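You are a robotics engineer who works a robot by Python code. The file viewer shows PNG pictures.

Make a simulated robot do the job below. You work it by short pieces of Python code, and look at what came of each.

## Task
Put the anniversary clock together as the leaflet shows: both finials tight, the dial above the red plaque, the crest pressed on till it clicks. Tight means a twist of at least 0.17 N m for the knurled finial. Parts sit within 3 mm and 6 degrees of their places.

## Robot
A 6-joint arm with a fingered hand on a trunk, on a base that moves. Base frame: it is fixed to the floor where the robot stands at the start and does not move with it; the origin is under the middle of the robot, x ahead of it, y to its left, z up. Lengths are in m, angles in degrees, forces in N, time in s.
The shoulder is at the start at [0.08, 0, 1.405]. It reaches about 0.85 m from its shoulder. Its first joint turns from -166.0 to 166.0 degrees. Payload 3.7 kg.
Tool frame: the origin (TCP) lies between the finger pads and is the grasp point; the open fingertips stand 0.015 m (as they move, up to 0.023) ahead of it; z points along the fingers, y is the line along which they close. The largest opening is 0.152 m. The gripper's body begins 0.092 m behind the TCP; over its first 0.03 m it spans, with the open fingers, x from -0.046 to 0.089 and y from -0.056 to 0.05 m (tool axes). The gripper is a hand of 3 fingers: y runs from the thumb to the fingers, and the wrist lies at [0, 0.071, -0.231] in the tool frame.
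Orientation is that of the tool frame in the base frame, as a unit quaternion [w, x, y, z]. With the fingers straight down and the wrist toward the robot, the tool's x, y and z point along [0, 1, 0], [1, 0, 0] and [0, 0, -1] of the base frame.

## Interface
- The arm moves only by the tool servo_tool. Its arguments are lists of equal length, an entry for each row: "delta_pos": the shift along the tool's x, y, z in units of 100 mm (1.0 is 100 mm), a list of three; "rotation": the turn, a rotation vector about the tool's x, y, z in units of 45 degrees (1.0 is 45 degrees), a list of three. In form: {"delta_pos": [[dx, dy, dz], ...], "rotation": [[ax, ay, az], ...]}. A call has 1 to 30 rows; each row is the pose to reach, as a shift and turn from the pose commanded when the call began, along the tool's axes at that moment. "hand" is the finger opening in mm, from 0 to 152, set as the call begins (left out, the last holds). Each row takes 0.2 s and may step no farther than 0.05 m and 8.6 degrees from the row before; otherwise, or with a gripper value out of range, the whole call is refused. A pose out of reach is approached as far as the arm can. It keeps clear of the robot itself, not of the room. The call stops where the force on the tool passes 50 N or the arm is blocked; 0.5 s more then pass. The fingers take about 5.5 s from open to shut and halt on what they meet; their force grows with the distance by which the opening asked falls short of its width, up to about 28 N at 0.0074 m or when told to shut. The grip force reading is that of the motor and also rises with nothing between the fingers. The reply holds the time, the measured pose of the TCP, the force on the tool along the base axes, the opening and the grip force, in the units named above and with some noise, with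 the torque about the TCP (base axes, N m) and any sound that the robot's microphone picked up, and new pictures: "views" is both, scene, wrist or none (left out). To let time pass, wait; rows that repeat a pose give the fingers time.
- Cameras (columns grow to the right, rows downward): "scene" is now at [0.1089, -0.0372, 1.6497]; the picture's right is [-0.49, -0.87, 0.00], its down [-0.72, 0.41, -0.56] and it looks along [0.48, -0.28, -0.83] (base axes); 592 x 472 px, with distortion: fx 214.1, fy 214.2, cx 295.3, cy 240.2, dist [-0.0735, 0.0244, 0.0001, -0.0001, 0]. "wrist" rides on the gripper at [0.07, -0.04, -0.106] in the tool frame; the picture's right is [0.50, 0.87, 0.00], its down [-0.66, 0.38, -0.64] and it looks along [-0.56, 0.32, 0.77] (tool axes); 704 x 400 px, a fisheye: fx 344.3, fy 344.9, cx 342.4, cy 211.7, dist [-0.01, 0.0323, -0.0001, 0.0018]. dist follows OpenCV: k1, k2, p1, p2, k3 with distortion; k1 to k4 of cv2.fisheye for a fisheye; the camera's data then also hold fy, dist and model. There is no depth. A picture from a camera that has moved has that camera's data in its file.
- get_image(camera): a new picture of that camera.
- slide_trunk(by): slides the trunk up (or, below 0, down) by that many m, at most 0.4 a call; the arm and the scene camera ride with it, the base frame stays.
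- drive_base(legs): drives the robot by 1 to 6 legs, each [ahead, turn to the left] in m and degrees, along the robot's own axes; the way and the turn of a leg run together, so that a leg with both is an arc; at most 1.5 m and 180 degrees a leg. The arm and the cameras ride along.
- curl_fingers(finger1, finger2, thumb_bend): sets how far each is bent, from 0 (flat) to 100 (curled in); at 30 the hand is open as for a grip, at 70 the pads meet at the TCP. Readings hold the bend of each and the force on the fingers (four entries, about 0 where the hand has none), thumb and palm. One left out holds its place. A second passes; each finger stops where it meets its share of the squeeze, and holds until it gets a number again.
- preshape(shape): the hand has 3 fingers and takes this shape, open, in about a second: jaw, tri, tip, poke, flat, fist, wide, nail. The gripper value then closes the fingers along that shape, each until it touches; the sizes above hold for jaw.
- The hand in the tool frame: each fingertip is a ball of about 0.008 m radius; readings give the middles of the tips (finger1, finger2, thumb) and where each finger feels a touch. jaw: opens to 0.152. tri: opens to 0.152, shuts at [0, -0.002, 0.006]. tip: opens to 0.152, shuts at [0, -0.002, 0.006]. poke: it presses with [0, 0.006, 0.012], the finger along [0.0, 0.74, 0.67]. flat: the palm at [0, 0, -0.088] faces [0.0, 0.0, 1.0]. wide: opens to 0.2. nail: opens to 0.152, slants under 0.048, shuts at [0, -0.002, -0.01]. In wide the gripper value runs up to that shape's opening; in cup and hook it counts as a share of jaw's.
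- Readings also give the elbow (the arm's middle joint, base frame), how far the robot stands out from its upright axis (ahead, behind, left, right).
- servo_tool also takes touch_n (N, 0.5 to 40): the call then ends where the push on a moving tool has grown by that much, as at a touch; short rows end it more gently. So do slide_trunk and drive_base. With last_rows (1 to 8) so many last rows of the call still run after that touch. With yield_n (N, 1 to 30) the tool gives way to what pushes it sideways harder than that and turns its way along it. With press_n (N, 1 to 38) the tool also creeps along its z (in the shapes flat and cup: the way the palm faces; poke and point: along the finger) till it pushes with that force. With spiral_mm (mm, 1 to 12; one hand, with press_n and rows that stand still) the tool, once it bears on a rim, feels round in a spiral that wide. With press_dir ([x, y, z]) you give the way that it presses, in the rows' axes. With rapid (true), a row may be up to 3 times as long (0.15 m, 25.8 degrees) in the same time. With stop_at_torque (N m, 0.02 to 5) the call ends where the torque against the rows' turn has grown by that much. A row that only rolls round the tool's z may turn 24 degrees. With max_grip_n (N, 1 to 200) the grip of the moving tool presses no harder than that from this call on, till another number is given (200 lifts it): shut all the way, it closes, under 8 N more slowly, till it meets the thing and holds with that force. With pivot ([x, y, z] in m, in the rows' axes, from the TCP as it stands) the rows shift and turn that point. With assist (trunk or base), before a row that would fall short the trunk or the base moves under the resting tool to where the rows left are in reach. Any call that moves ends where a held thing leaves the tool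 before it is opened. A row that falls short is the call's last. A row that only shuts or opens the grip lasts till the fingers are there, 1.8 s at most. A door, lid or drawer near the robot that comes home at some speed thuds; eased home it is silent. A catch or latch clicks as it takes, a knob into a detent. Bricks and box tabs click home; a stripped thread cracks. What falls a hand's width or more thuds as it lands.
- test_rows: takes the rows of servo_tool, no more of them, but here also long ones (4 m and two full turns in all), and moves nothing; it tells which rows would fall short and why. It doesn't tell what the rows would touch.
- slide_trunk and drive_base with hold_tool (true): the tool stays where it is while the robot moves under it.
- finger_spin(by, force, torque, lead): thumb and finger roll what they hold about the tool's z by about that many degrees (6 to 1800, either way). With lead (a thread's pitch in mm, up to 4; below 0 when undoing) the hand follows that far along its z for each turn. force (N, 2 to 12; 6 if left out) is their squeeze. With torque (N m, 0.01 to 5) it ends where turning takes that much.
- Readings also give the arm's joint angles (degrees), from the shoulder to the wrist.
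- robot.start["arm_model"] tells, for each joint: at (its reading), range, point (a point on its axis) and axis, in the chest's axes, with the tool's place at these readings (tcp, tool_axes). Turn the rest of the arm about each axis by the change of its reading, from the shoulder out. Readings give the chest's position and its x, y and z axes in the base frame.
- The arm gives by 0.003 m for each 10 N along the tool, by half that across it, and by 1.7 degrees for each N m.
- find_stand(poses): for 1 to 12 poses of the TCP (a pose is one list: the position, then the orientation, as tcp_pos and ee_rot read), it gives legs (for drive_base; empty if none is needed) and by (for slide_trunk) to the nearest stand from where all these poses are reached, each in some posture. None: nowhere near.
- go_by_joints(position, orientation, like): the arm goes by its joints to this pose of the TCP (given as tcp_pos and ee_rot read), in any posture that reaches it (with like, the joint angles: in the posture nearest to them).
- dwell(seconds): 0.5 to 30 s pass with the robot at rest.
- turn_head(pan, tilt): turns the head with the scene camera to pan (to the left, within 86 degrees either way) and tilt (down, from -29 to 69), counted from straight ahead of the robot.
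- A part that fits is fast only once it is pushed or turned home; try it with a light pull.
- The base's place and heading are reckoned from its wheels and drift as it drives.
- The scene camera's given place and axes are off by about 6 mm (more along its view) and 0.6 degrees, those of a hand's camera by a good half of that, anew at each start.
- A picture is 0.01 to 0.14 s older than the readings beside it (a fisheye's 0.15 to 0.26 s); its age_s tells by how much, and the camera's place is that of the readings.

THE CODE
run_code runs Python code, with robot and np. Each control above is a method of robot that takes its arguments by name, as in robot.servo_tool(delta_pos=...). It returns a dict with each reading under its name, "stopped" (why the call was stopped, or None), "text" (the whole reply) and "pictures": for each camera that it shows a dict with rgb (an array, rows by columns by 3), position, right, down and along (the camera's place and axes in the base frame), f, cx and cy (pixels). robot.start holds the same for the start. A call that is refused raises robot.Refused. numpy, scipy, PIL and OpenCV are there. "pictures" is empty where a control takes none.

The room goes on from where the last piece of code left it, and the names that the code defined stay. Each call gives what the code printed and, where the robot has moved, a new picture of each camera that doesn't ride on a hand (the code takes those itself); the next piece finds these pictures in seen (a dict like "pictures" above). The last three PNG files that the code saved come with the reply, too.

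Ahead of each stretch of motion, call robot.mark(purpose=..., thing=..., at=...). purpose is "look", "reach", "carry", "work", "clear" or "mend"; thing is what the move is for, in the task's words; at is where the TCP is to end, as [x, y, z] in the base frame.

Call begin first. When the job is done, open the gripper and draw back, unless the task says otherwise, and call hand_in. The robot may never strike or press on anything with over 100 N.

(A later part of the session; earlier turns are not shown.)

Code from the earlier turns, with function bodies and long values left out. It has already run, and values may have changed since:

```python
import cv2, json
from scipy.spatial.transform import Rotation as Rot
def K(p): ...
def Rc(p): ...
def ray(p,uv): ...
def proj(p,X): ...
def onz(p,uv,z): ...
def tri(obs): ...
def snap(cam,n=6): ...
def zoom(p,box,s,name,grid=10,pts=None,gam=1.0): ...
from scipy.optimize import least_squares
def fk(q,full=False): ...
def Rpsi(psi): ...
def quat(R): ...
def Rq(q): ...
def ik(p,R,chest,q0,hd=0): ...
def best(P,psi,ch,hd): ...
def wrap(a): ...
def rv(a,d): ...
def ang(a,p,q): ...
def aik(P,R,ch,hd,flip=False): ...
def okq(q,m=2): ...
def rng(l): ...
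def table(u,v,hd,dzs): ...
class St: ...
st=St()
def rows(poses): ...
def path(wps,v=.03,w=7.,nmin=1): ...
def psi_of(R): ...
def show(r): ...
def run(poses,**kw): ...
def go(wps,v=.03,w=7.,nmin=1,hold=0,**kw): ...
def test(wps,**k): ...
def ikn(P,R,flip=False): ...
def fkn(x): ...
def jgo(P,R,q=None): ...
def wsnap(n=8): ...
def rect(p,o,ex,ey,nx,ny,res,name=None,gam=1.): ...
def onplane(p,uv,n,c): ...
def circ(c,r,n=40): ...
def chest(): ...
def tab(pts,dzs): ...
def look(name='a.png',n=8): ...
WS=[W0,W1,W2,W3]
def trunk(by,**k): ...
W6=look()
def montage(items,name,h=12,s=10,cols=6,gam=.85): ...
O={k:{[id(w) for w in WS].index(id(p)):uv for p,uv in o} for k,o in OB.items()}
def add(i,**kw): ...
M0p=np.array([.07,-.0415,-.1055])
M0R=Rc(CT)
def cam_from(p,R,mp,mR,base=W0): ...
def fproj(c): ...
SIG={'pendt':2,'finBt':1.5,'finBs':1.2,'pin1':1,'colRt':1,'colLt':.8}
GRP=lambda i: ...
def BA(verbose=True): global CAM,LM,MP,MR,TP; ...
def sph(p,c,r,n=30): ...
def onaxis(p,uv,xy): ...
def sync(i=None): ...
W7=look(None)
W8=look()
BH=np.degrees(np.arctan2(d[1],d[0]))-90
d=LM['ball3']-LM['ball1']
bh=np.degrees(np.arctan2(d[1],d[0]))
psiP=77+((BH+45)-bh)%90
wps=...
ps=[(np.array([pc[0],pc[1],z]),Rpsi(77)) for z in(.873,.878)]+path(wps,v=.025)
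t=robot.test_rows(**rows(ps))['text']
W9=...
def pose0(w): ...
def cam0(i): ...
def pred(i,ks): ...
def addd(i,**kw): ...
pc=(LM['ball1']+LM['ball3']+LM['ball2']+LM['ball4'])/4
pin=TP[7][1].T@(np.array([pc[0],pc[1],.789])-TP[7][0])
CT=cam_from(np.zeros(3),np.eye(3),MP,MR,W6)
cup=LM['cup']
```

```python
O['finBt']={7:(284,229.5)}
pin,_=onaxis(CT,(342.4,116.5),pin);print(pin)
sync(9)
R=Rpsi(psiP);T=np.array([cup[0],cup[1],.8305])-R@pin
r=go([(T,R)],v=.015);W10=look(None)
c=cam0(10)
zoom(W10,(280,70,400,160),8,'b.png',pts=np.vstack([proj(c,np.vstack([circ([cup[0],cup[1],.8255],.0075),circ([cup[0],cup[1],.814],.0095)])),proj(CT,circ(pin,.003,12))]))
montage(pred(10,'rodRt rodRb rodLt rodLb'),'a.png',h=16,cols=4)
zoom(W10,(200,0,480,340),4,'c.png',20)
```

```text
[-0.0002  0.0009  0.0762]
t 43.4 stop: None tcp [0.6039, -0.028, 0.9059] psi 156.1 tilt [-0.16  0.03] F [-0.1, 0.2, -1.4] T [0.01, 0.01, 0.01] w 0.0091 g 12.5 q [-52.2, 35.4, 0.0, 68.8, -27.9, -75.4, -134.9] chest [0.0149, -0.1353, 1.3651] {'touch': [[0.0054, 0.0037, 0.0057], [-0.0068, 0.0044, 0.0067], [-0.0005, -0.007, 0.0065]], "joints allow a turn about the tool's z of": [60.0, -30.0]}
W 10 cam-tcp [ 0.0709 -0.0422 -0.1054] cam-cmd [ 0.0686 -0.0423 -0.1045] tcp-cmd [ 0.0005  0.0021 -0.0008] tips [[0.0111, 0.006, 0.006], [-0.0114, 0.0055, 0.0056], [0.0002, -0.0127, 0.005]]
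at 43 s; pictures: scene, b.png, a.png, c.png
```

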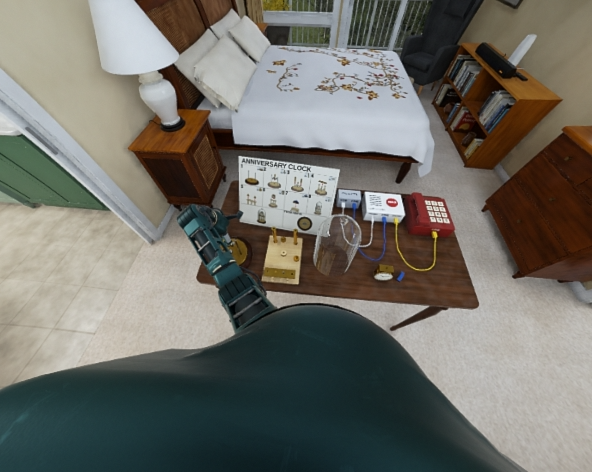

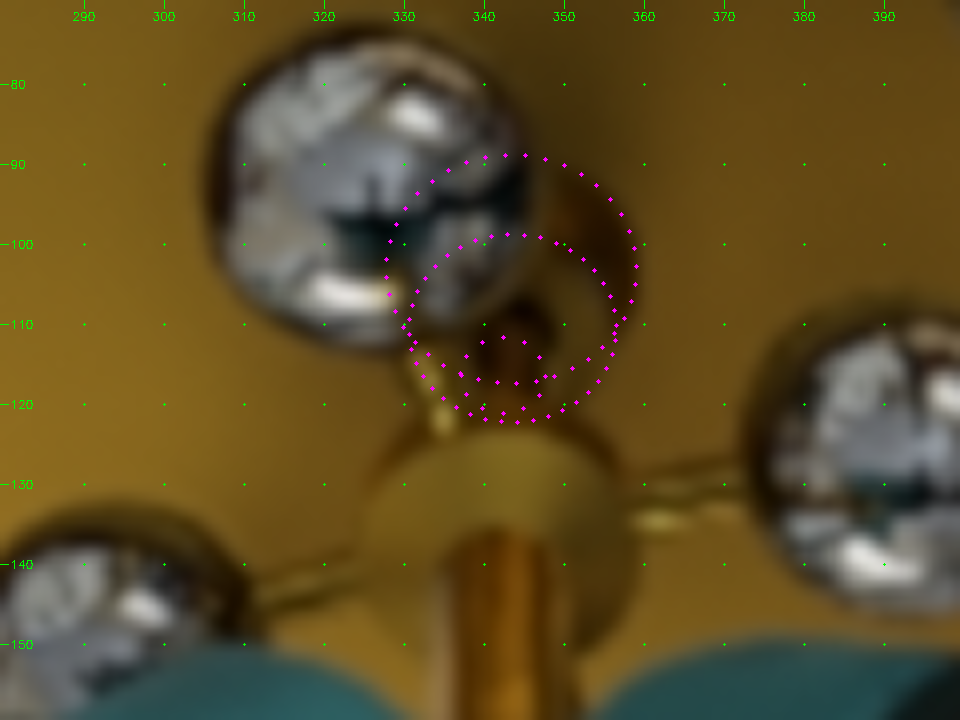

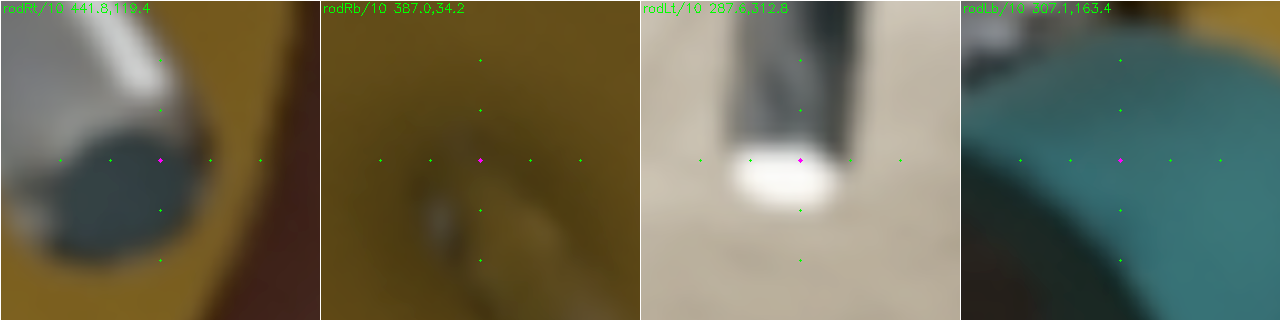

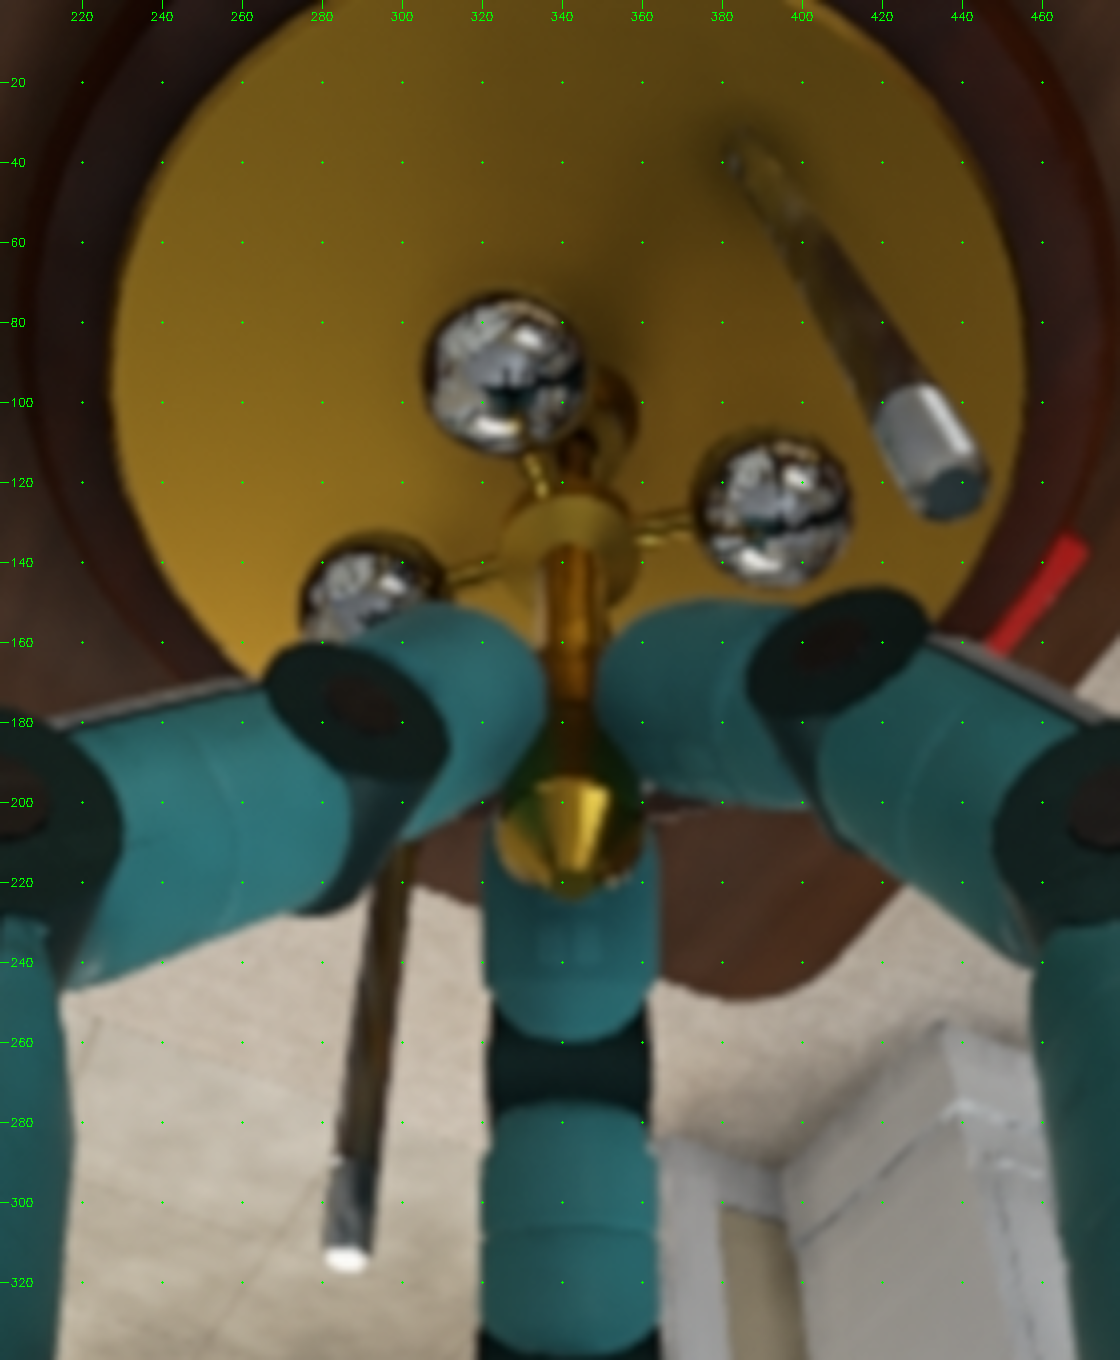

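```python
import inspect
addd(10,rodRt=(-4.1,3.6),rodLt=(-1.6,1.7),rodRb=(-1.2,1.8));add(10,cup=(343,111.5))
SY={6:(np.array([.5477,-.2518,.9159]),None),9:(TP[9][0].copy(),TP[9][1].copy())}
LINK={(7,9):WS[9]['cp']-WS[7]['cp'],(9,10):WS[10]['cp']-SY[9][0],(6,7):WS[7]['cp']-SY[6][0]}
EXTRA=[lambda L:np.r_[(L['rodLt']-L['rodLb'])[:2]/.0003,(L['rodRt']-L['rodRb'])[:2]/.0003,(L['rodLt']-L['rodRt'])[2]/.0003,(L['rodLb']-L['rodRb'])[2]/.0003,(L['cup']-(L['rodLb']+L['rodRb'])/2)[:2]/.0001,(np.linalg.norm(L['rodLt']-L['rodRt'])-.1)/.0002]]
EXTRA.append(lambda L:np.r_[[(L['ball%d'%i]-L['ball1'])[2]/.0005 for i in(2,3,4)],(L['ball1']+L['ball3']-L['ball2']-L['ball4'])/.0003])
def BA(verbose=True):
    global LM,CAM,MP,MR,TP,CT
    ks=[k for k in O if len(O[k])>=2];vs=sorted({i for k in ks for i in O[k]})
    X0=np.array([LM[k] if k in LM else tri([(cam0(i),uv) for i,uv in O[k].items()])[0] for k in ks])
    P0=np.array([pose0(WS[i])[0] for i in vs]);R0=np.array([pose0(WS[i])[1] for i in vs]);nv=len(vs)
    oi=[];ok=[];uv=[];sg=[]
    for a,k in enumerate(ks):
        for i,x in O[k].items():oi.append(vs.index(i));ok.append(a);uv.append(x);sg.append(SIG.get(k,.4))
    uv=np.array(uv,float);sg=np.array(sg);g=np.array([GRP(i)==0 for i in vs]);c0=np.array([.55,-.2,.9])
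    def un(x):
        mp=M0p+x[:3]*.002;mR=M0R@Rot.from_rotvec(np.radians(x[3:6]*.3)).as_matrix()
        d=x[12:12+6*nv].reshape(nv,6);P=P0+d[:,:3]*.0007;R=Rot.from_rotvec(np.radians(d[:,3:]*.12)).as_matrix()@R0
        D=Rot.from_rotvec(np.radians(x[9:12]*[.2,.2,1])).as_matrix()
        P[g]=(P[g]-c0)@D.T+c0+x[6:9]*[.01,.01,.001];R[g]=D@R[g]
        return mp,mR,P,R,X0+x[12+6*nv:].reshape(-1,3)*.001
    def f(x):
        mp,mR,P,R,X=un(x);c=(np.einsum('nji,nj->ni',R[oi],X[ok]-P[oi])-mp)@mR.T
        L=dict(zip(ks,X));ex=[e(L) for e in EXTRA]
        for (a,b),d in LINK.items():
            if a in vs and b in vs:ex.append((P[vs.index(b)]-P[vs.index(a)]-d)/(.0003+.0015*np.linalg.norm(d)))
        return np.concatenate([((fproj(c)-uv)/sg[:,None]).ravel(),x[:12+6*nv]]+ex)
    s=least_squares(f,np.zeros(12+6*nv+3*len(ks)),loss='soft_l1',f_scale=2,max_nfev=30)
    MP,MR,P,R,X=un(s.x);LM=dict(zip(ks,X));CAM={i:cam_from(P[j],R[j],MP,MR,WS[i]) for j,i in enumerate(vs)};TP={i:(P[j],R[j]) for j,i in enumerate(vs)}
    CT=cam_from(np.zeros(3),np.eye(3),MP,MR,W6)
    sd=np.sqrt(np.diag(np.linalg.pinv(s.jac.T@s.jac)));res=s.fun[:2*len(uv)].reshape(-1,2)*sg[:,None]
    print('rms px',res.std().round(2),'mount',MP,'sd mm',(sd[:3]*2).round(1),'rot',(s.x[3:6]*.3).round(2))
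    print('bad',[(ks[ok[j]],vs[oi[j]],res[j].round(1)) for j in range(len(uv)) if np.abs(res[j]).max()>1.1])
    for j,i in list(enumerate(vs))[-(99 if verbose is True else 3):]:print(' v',i,P[j],'dp',(s.x[12+6*j:15+6*j]*.7).round(1),'dr',(s.x[15+6*j:18+6*j]*.12).round(2),'tilt',np.degrees(R[j][:2,2]).round(2),'psi %.2f'%psi_of(R[j]),'p-cmd',((P[j]-WS[i].get('cp',P[j]))*1000).round(1))
    for a,k in enumerate(ks):
        if verbose is True or (verbose and k in verbose.split()):print(' ',k,LM[k],sd[12+6*nv+3*a:][:3].round(1))
BA('cup rodLt rodRt colLt colRt')
pc=(LM['ball1']+LM['ball3']+LM['ball2']+LM['ball4'])/4
pin7=TP[7][1].T@(np.array([pc[0],pc[1],.79])-TP[7][0]);pin,_=onaxis(CT,(342.6,116.5),pin7);print(pin7,pin)
print('pin-cup',TP[10][0]+TP[10][1]@pin-LM['cup'])
for z in(.074,.078,.08):print(z,TP[10][0]+TP[10][1]@onz(CT,(342.6,116.5),z)-LM['cup'])
```

```text
rms px 0.26 mount [ 0.0697 -0.04   -0.1055] sd mm [0.6 0.5 2. ] rot [-0.06 -0.25  0.16]
bad [('rodRb', 9, array([ 1.3, -0.3]))]
 v 7 [ 0.5483 -0.2494  0.8686] dp [ 0.3 -0.5  0.4] dr [-0.13 -0.04 -0.01] tilt [-0.3  -0.26] psi 76.98 p-cmd [-0.   0.2 -0.4]
 v 9 [ 0.6033 -0.0303  0.9543] dp [ 0.5  0.5 -0.3] dr [0.01 0.09 0.01] tilt [-0.11  0.07] psi 155.72 p-cmd [ 0.1 -0.  -0.7]
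 v 10 [ 0.6036 -0.029   0.906 ] dp [-0.4 -0.6 -0. ] dr [ 0.04 -0.05 -0.03] tilt [-0.06  0.18] psi 156.10 p-cmd [ 0.3  1.1 -0.8]
  cup [ 0.6026 -0.0292  0.8248] [0.5 0.6 2.1]
  rodLt [0.6223 0.0169 0.9307] [0.6 0.6 2.1]
  rodRt [ 0.583  -0.075   0.9308] [0.5 0.5 2.1]
  colLt [ 0.6211 -0.2309  0.8867] [1.3 1.  2.8]
  colRt [ 0.5869 -0.3136  0.8875] [1.5 1.1 3.1]
[0.0003 0.0002 0.0786] [0.0006 0.0007 0.0752]
pin-cup [0.     0.0002 0.006 ]
0.074 [ 0.0001 -0.0003  0.0072]
0.078 [-0.0001  0.0015  0.0032]
0.08 [-0.0002  0.0023  0.0012]
at 43 s; pictures: none, as the robot has not moved
```

```python
sync(10)
def line(p1,step,R=None):
    p1=np.array(p1,float);n=max(int(np.ceil(np.linalg.norm(p1-st.p)/step)),1)
    return [(st.p+(p1-st.p)*(i+1)/n,st.R if R is None else R) for i in range(n)]
def down(xy,zs,R=None):
    R=st.R if R is None else R
    return [(np.array([xy[0],xy[1],z]),R) for z in zs]
r=run(down(st.p+[0,-.0003,0],np.arange(.904,.8835,-.0015)),touch_n=3)
W11=look()
```

```text
t 46.4 stop: stopped in row 13: the force on the tool changed by as much as was asked; the commanded pose now lies on the row's line, as far along as the tool got tcp [0.6044, -0.0292, 0.8921] psi 156.1 tilt [-0.22  0.13] F [-0.7, -0.6, -1.5] T [0.01, 0.01, 0.0] w 0.0092 g 12.1 q [-52.0, 35.1, 0.0, 66.1, -28.2, -72.7, -133.6] chest [0.0147, -0.1353, 1.365] {'touch': [[0.0061, 0.0041, 0.0059], [-0.0059, 0.0043, 0.0064], [-0.0004, -0.007, 0.0063]], "joints allow a turn about the tool's z of": [60.0, -30.0], 'stopped in row 13': "the force on the tool changed by as much as was asked; the commanded pose now lies on the row's line, as far along as the tool got"}
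W 11 cam-tcp [ 0.0712 -0.0411 -0.1039] cam-cmd [ 0.0712 -0.0411 -0.1039] tcp-cmd [0. 0. 0.] tips [[0.0111, 0.006, 0.006], [-0.0114, 0.0055, 0.0056], [0.0002, -0.0127, 0.005]]
at 46 s; pictures: scene, a.png
```

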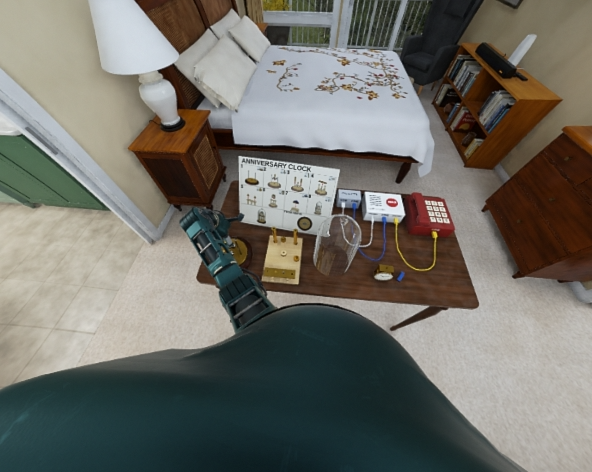

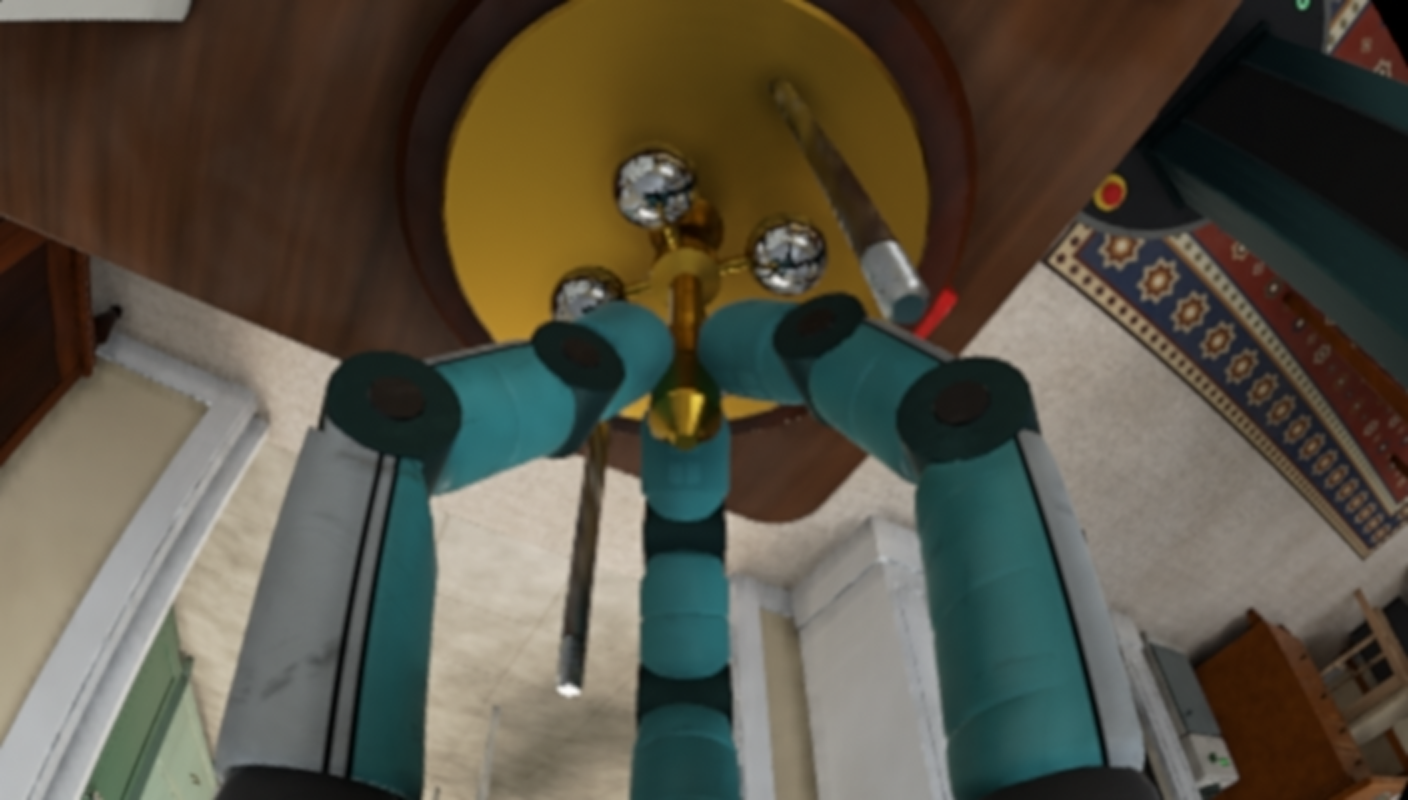

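```python
st.p=np.array([.6036,-.0293,.8915]);st.R=TP[10][1].copy()
robot.mark(purpose='clear',thing='pendulum',at=[.603,-.029,.96])
r=run([(st.p+[0,0,-.0006],st.R)]*1,hand=32)
r=go([([.6036,-.029,.945],156)],v=.02) if r['gripper_width']>.02 else r
W12=look()
```

```text
t 47.7 stop: None tcp [0.6038, -0.0286, 0.8901] psi 156.1 tilt [-0.16  0.03] F [1.1, 0.2, 0.0] T [0.01, 0.0, 0.01] w 0.0303 g 0.1 q [-52.1, 35.1, 0.0, 65.8, -28.3, -72.5, -133.4] chest [0.0145, -0.1353, 1.3651] {"joints allow a turn about the tool's z of": [60.0, -30.0]}
t 49.1 stop: None tcp [0.6033, -0.0294, 0.9432] psi 156.3 tilt [ 0.03 -0.25] F [-0.6, 0.2, 0.3] T [-0.02, -0.01, 0.01] w 0.0306 g 0.1 q [-52.4, 36.6, 0.0, 74.8, -27.7, -81.8, -138.3] chest [0.0145, -0.1354, 1.3651] {"joints allow a turn about the tool's z of": [70.0, -30.0]}
W 12 cam-tcp [ 0.07   -0.0411 -0.1059] cam-cmd [ 0.0698 -0.0411 -0.1045] tcp-cmd [-0.0003 -0.0004 -0.0018] tips [[0.0203, 0.0119, 0.007], [-0.0207, 0.0117, 0.0057], [0.0004, -0.0249, 0.0058]]
at 49 s; pictures: scene, a.png
```

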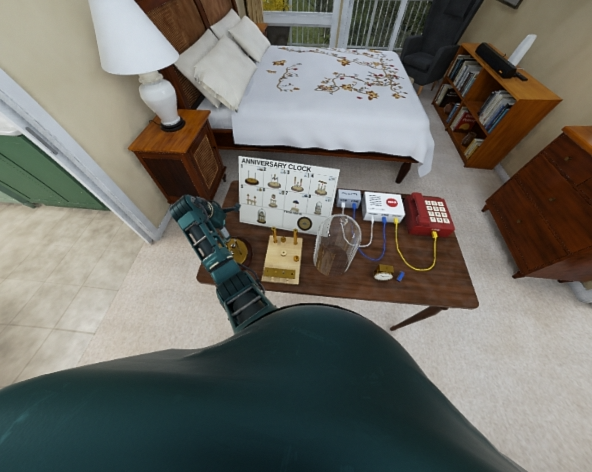

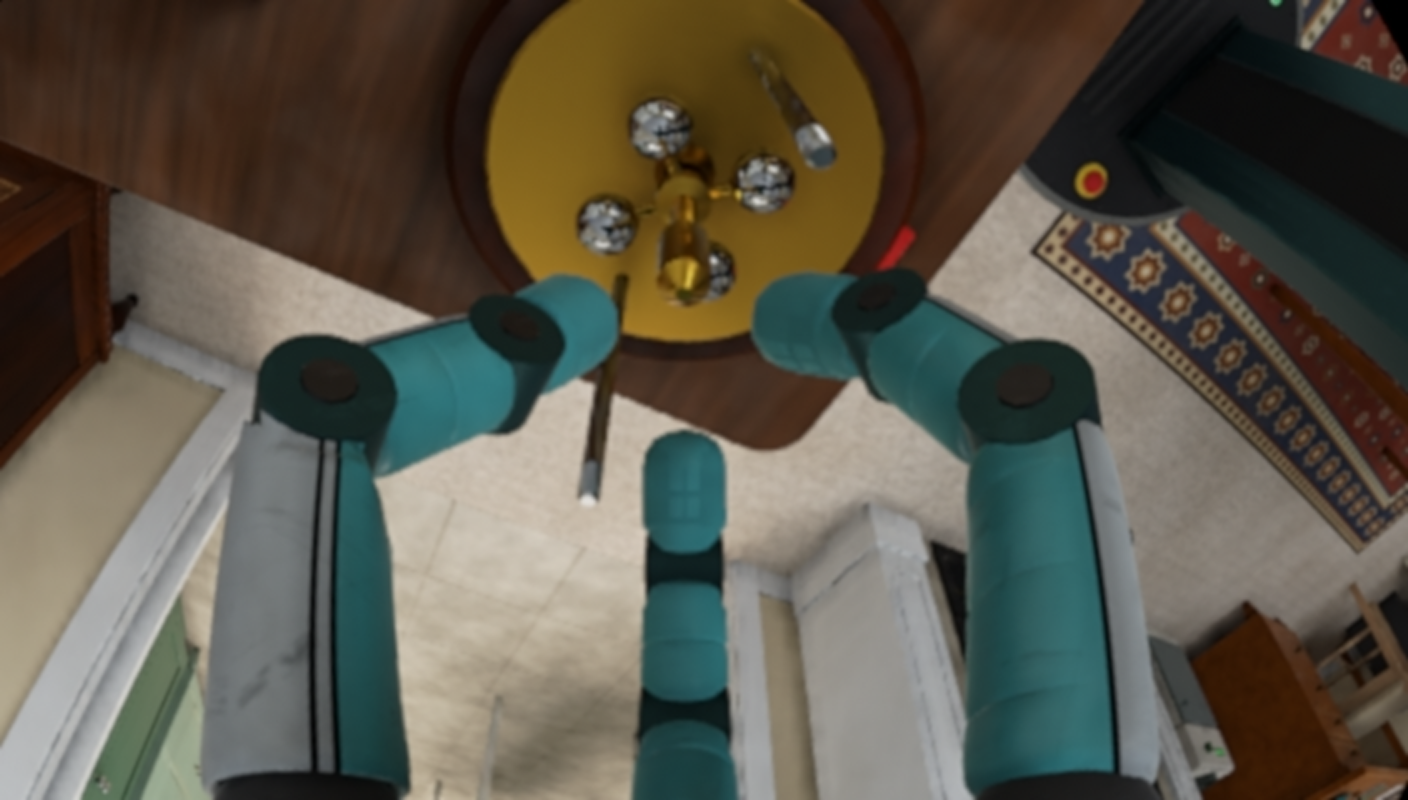

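```python
cL=LM['colLt'].copy();cR=LM['colRt'].copy()
robot.mark(purpose='reach',thing='column',at=[cL[0],cL[1],.875])
r=go([([.604,-.036,.965],156),([.612,-.13,.97],153),([cL[0],cL[1]+.01,.945],150),([cL[0],cL[1],.918],150)])
W13=look();LINK[(12,13)]=W13['cp']-W12['cp']
zoom(W13,(220,0,500,220),5,'b.png')
montage(pred(12,'rodRt rodRb rodLt rodLb')+pred(13,'rodRt rodRb rodLt rodLb trayBL trayFL phole leafBL'),'c.png')
```

```text
t 51.3 stop: None tcp [0.6213, -0.2297, 0.918] psi 150.2 tilt [ 0.02 -0.26] F [0.9, 0.0, -0.1] T [-0.02, 0.0, -0.01] w 0.0306 g 0.1 q [-28.9, 33.4, 0.0, 75.0, -18.4, -72.6, -152.5] chest [0.0146, -0.1355, 1.3651] {"joints allow a turn about the tool's z of": [80.0, -10.0]}
W 13 cam-tcp [ 0.0717 -0.0417 -0.1042] cam-cmd [ 0.0701 -0.0413 -0.1046] tcp-cmd [0.0002 0.0012 0.    ] tips [[0.0203, 0.0119, 0.007], [-0.0207, 0.0117, 0.0057], [0.0004, -0.0249, 0.0058]]
at 51 s; pictures: scene, a.png, b.png, c.png
```

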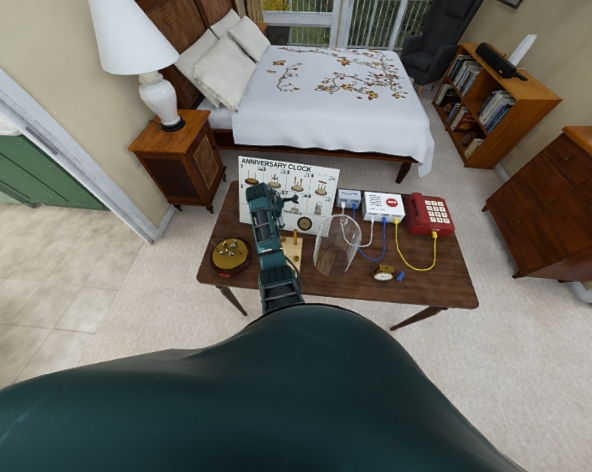

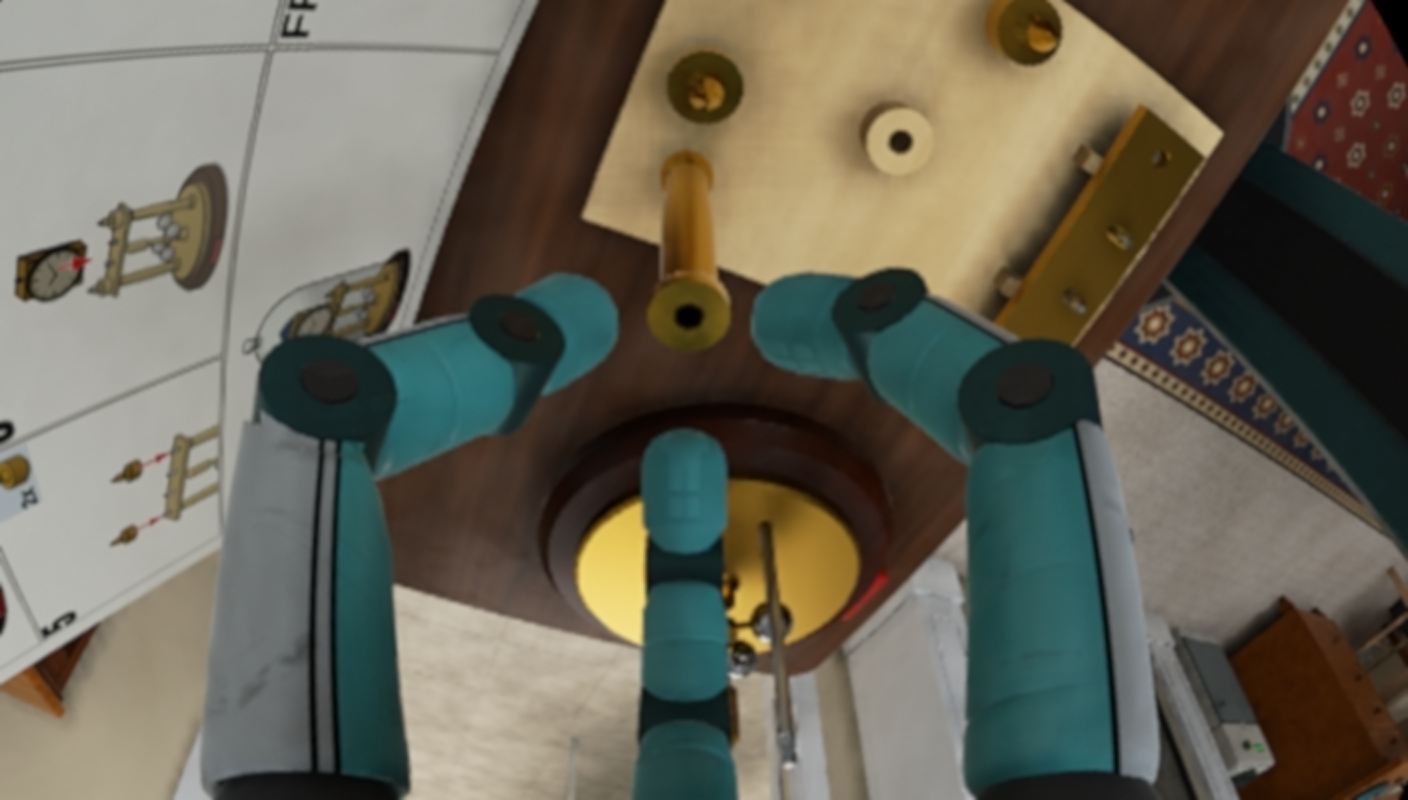

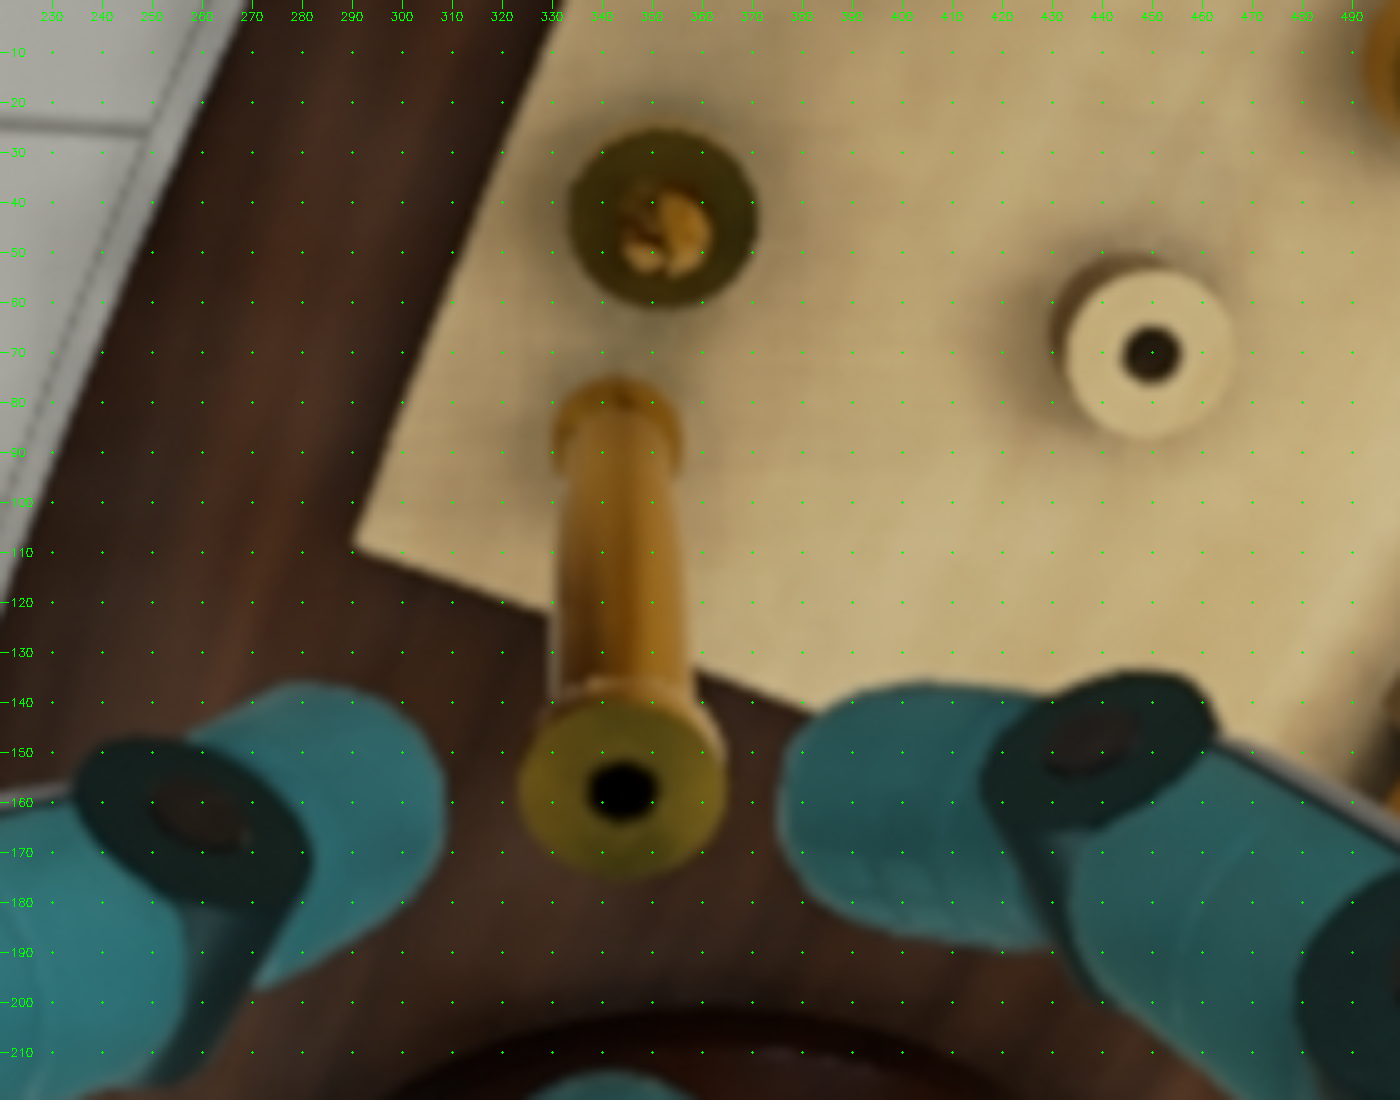

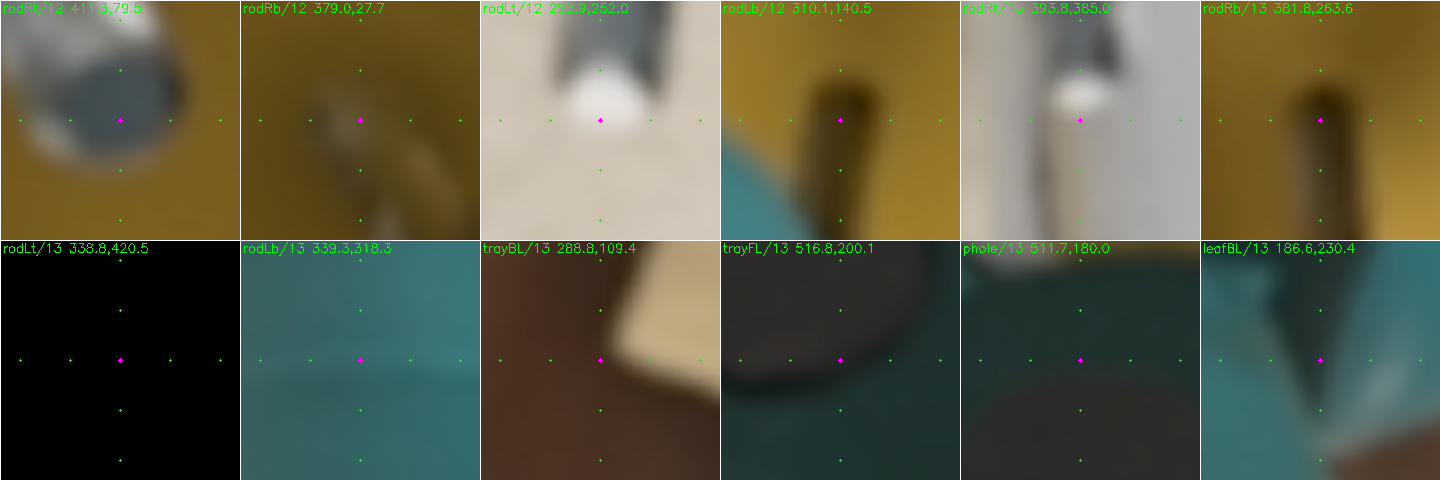

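```python
addd(12,rodRt=(-.7,-1.2),rodLt=(.8,-1.7),rodLb=(.4,-1.1));addd(13,rodRt=(.1,-2.5),rodRb=(.2,-1.6),trayBL=(.6,-.6))
add(13,colLt=(344.1,157.9),finBs=(352.4,43.4));SIG.update(colLt=.5,finBs=.5)
BA('colLt colRt finBs rodLt rodRt cup')
zoom(W13,(470,0,640,190),6,'a.png')
c=LM['colLt']
zoom(W13,(300,60,390,190),8,'b.png',pts=proj(CAM[13],np.vstack([circ(c,.0095),circ(c,.003),circ([c[0],c[1],.7875],.0095),circ([c[0],c[1],.793],.0095)])))
```

```text
rms px 0.26 mount [ 0.07   -0.0402 -0.1055] sd mm [0.5 0.5 2. ] rot [-0.02 -0.2   0.11]
bad [('rodRb', 9, array([ 1.2, -0.4]))]
 v 10 [ 0.6036 -0.0289  0.9058] dp [-0.4 -0.5 -0.2] dr [ 0.02 -0.06 -0.01] tilt [-0.06  0.16] psi 156.12 p-cmd [ 0.3  1.2 -1. ]
 v 12 [ 0.6033 -0.0292  0.9444] dp [0.1 0.1 1. ] dr [-0.01  0.   -0.06] tilt [ 0.06 -0.29] psi 156.21 p-cmd [-0.3 -0.2 -0.6]
 v 13 [ 0.6211 -0.2305  0.9182] dp [ 0.1 -0.1  0.8] dr [ 0.16  0.03 -0.01] tilt [ 0.02 -0.05] psi 150.16 p-cmd [0.  0.3 0.2]
  cup [ 0.6027 -0.0293  0.8246] [0.5 0.5 2.1]
  rodLt [0.6223 0.0168 0.9305] [0.5 0.5 2. ]
  rodRt [ 0.583  -0.0751  0.9305] [0.5 0.5 2. ]
  colLt [ 0.6197 -0.2304  0.8884] [0.6 0.6 2.1]
  colRt [ 0.5864 -0.3136  0.8878] [1.4 1.  3.1]
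  finBs [ 0.614  -0.265   0.8025] [0.6 0.6 2.3]
at 51 s; pictures: a.png, b.png
```

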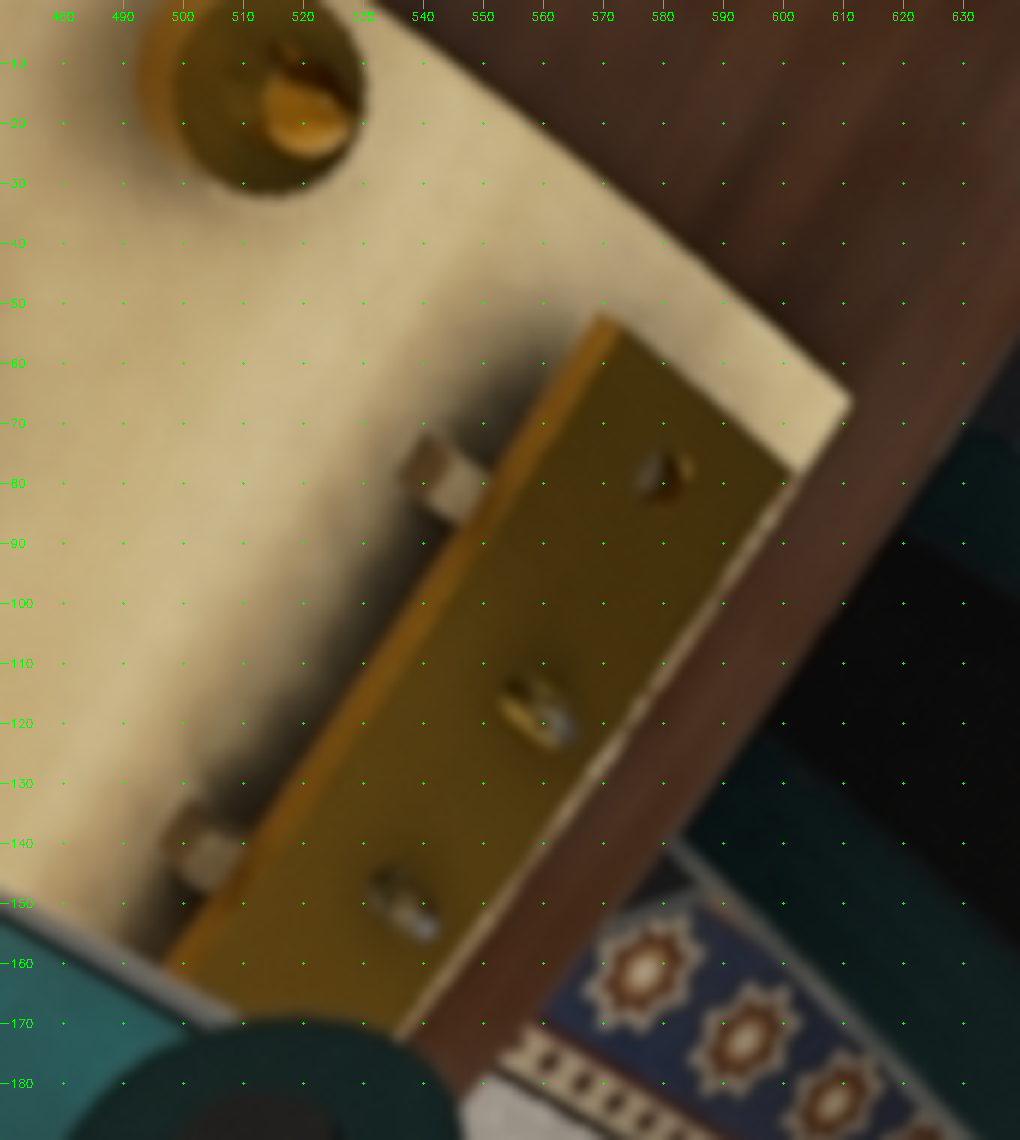

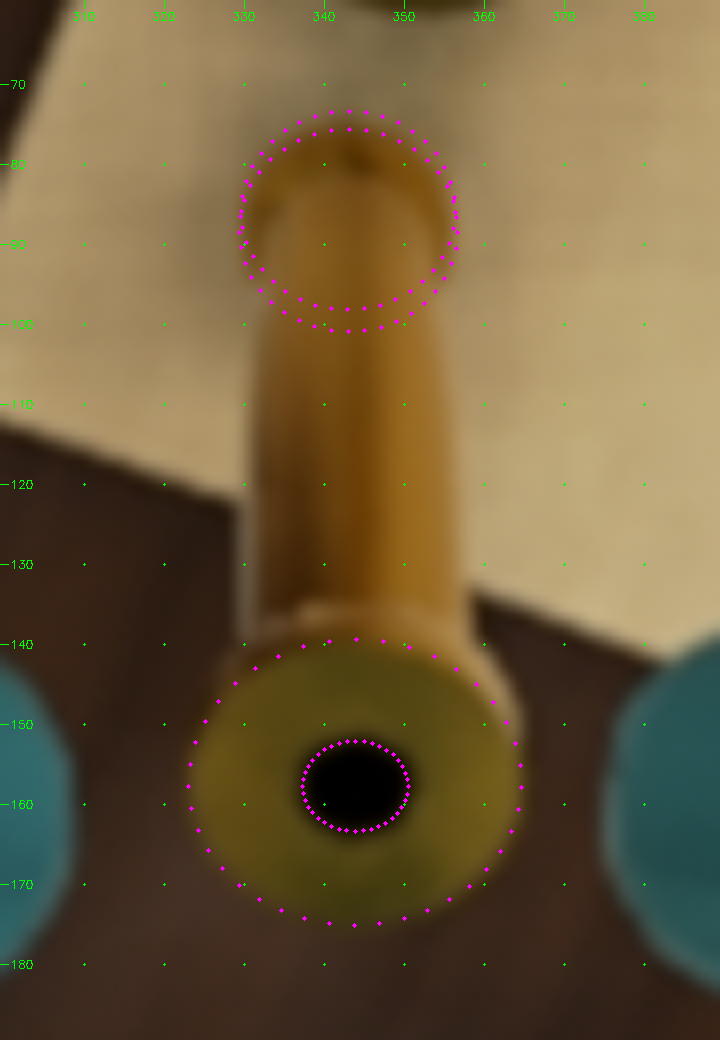

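```python
sync(13);p13=st.p.copy()
r=go([([.6197,-.230,.874],150)],v=.015)
W14=look(None);LINK[(13,14)]=W14['cp']-p13
r=run([(st.p,st.R)]*2,hand=0,max_grip_n=12)
W15=look(None);print(r['finger forces'])
zoom(W14,(280,30,400,250),5,'a.png');zoom(W15,(280,30,400,250),5,'b.png')
```

```text
t 52.4 stop: None tcp [0.6208, -0.231, 0.8748] psi 150.2 tilt [ 0.17 -0.3 ] F [0.2, 0.1, -0.1] T [-0.02, -0.04, -0.04] w 0.0306 g 0.0 q [-28.9, 32.3, 0.0, 67.4, -19.6, -64.3, -149.5] chest [0.0145, -0.1354, 1.3651] {"joints allow a turn about the tool's z of": [70.0, -10.0]}
W 14 cam-tcp [ 0.0709 -0.0397 -0.1049] cam-cmd [ 0.0708 -0.0408 -0.1061] tcp-cmd [ 0.0011 -0.001   0.0008] tips [[0.0203, 0.0119, 0.007], [-0.0207, 0.0117, 0.0057], [0.0004, -0.0249, 0.0058]]
t 54.0 stop: None tcp [0.6207, -0.2309, 0.8747] psi 150.2 tilt [ 0.17 -0.3 ] F [0.7, 0.0, -0.5] T [0.01, 0.0, 0.05] w 0.0098 g 11.7 q [-28.9, 32.3, 0.0, 67.4, -19.6, -64.3, -149.5] chest [0.0145, -0.1354, 1.3651] {'mean force': [-0.28, -0.14, 0.16], 'touch': [[0.0047, 0.0038, 0.0065], [-0.0076, 0.0043, 0.0056], [-0.0002, -0.0085, 0.0049]], "joints allow a turn about the tool's z of": [70.0, -10.0]}
W 15 cam-tcp [ 0.071  -0.0397 -0.1049] cam-cmd [ 0.0709 -0.0407 -0.106 ] tcp-cmd [ 0.001  -0.0009  0.0007] tips [[0.0103, 0.0058, 0.0065], [-0.0122, 0.0074, 0.0069], [0.0001, -0.0135, 0.0049]]
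[10.0, 11.5, 0.0, 0.0, 9.2, 0.1]
at 54 s; pictures: scene, a.png, b.png
```

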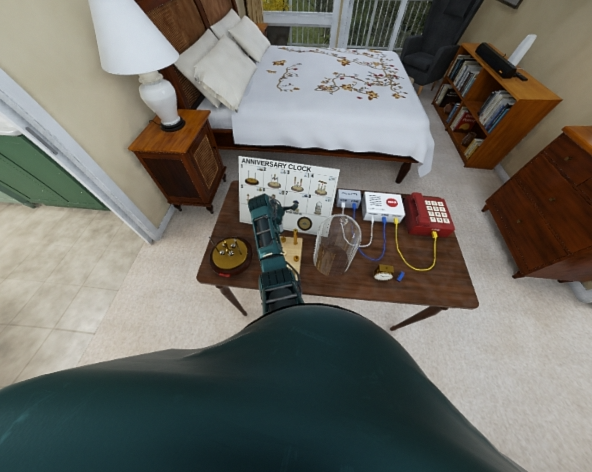

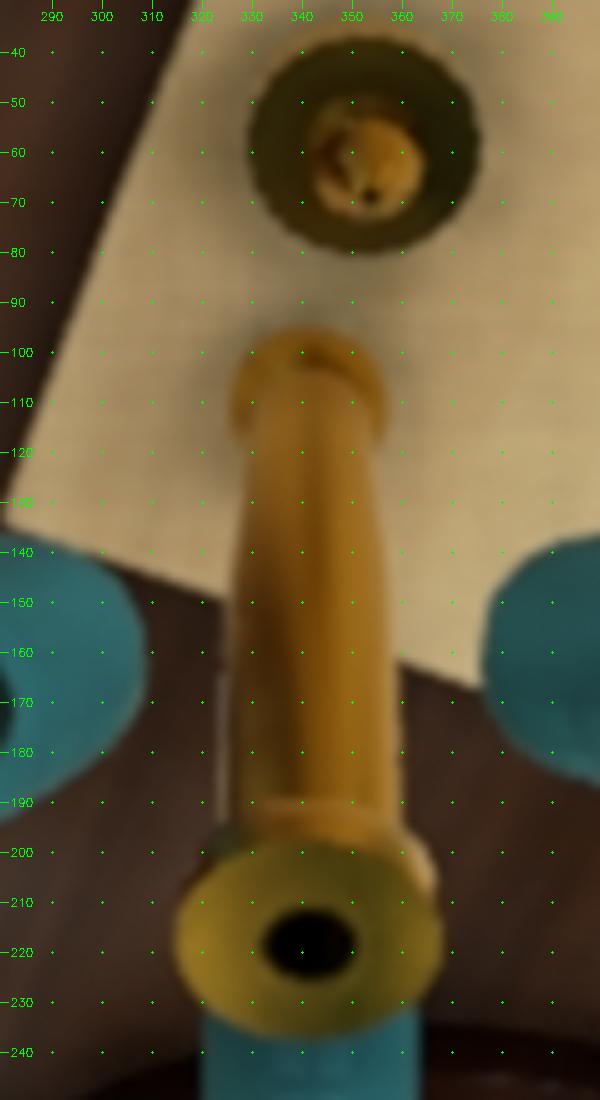

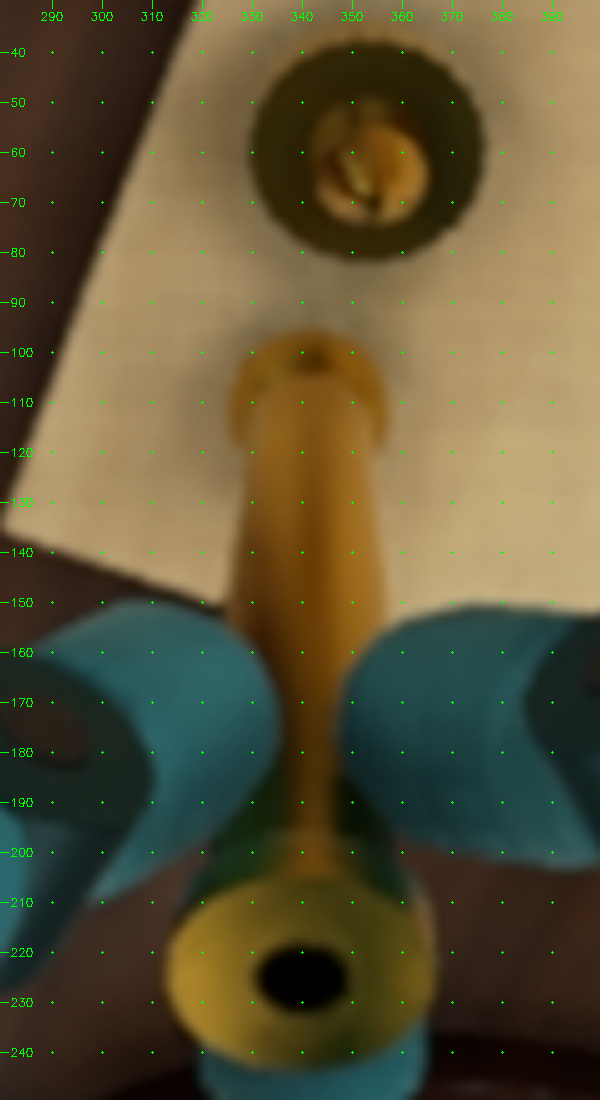

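```python
def shift(a,b,uv,h=14):
    x,y=int(uv[0]),int(uv[1]);A=cv2.cvtColor(a['rgb'],cv2.COLOR_RGB2GRAY).astype(np.float32);B=cv2.cvtColor(b['rgb'],cv2.COLOR_RGB2GRAY).astype(np.float32)
    M=np.array([[1,0,x-h],[0,1,y-h]],np.float32)
    try: cc,M=cv2.findTransformECC(A[y-h:y+h,x-h:x+h],B,M,cv2.MOTION_TRANSLATION,(3,100,1e-5),None,1)
    except Exception as e: return None
    return (M[:,2]-[x-h,y-h]).round(2),round(cc,3)
for uv in[(352,60),(285,125),(470,95),(550,30),(110,40),(215,50),(80,150),(660,200),(430,270),(600,340),(341,105)]:print(uv,shift(W14,W15,uv,20))
for uv in[(280,32),(530,67),(45,100),(415,343)]:print(uv,shift(W7,W8,uv,20))
zoom(W14,(0,0,704,400),2,'a.png',0);zoom(W15,(0,0,704,400),2,'b.png',0)
print([w['age_s'] for w in WS])
```

```text
(352, 60) (array([0.76, 1.17]), 0.979)
(285, 125) (array([0.1 , 1.13]), 0.972)
(470, 95) (array([1.66, 1.39]), 0.998)
(550, 30) (array([2.63, 1.11]), 0.994)
(110, 40) (array([-2.38,  1.11]), 0.996)
(215, 50) (array([-0.39,  0.73]), 0.998)
(80, 150) (array([-2.  ,  3.47]), 0.997)
(660, 200) (array([0.29, 0.36]), 0.998)
(430, 270) (array([0.9 , 2.12]), 0.991)
(600, 340) (array([0.1 , 0.27]), 0.995)
(341, 105) (array([0.02, 0.64]), 0.986)
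(280, 32) (array([0.45, 0.18]), 0.988)
(530, 67) (array([0.88, 0.22]), 0.997)
(45, 100) (array([0.12, 0.44]), 0.999)
(415, 343) (array([0.49, 0.25]), 0.999)
[0.166, 0.159, 0.187, 0.191, 0.161, 0.18, 0.159, 0.191, 0.172, 0.185, 0.183, 0.177, 0.177, 0.175, 0.191, 0.189]
at 54 s; pictures: a.png, b.png
```

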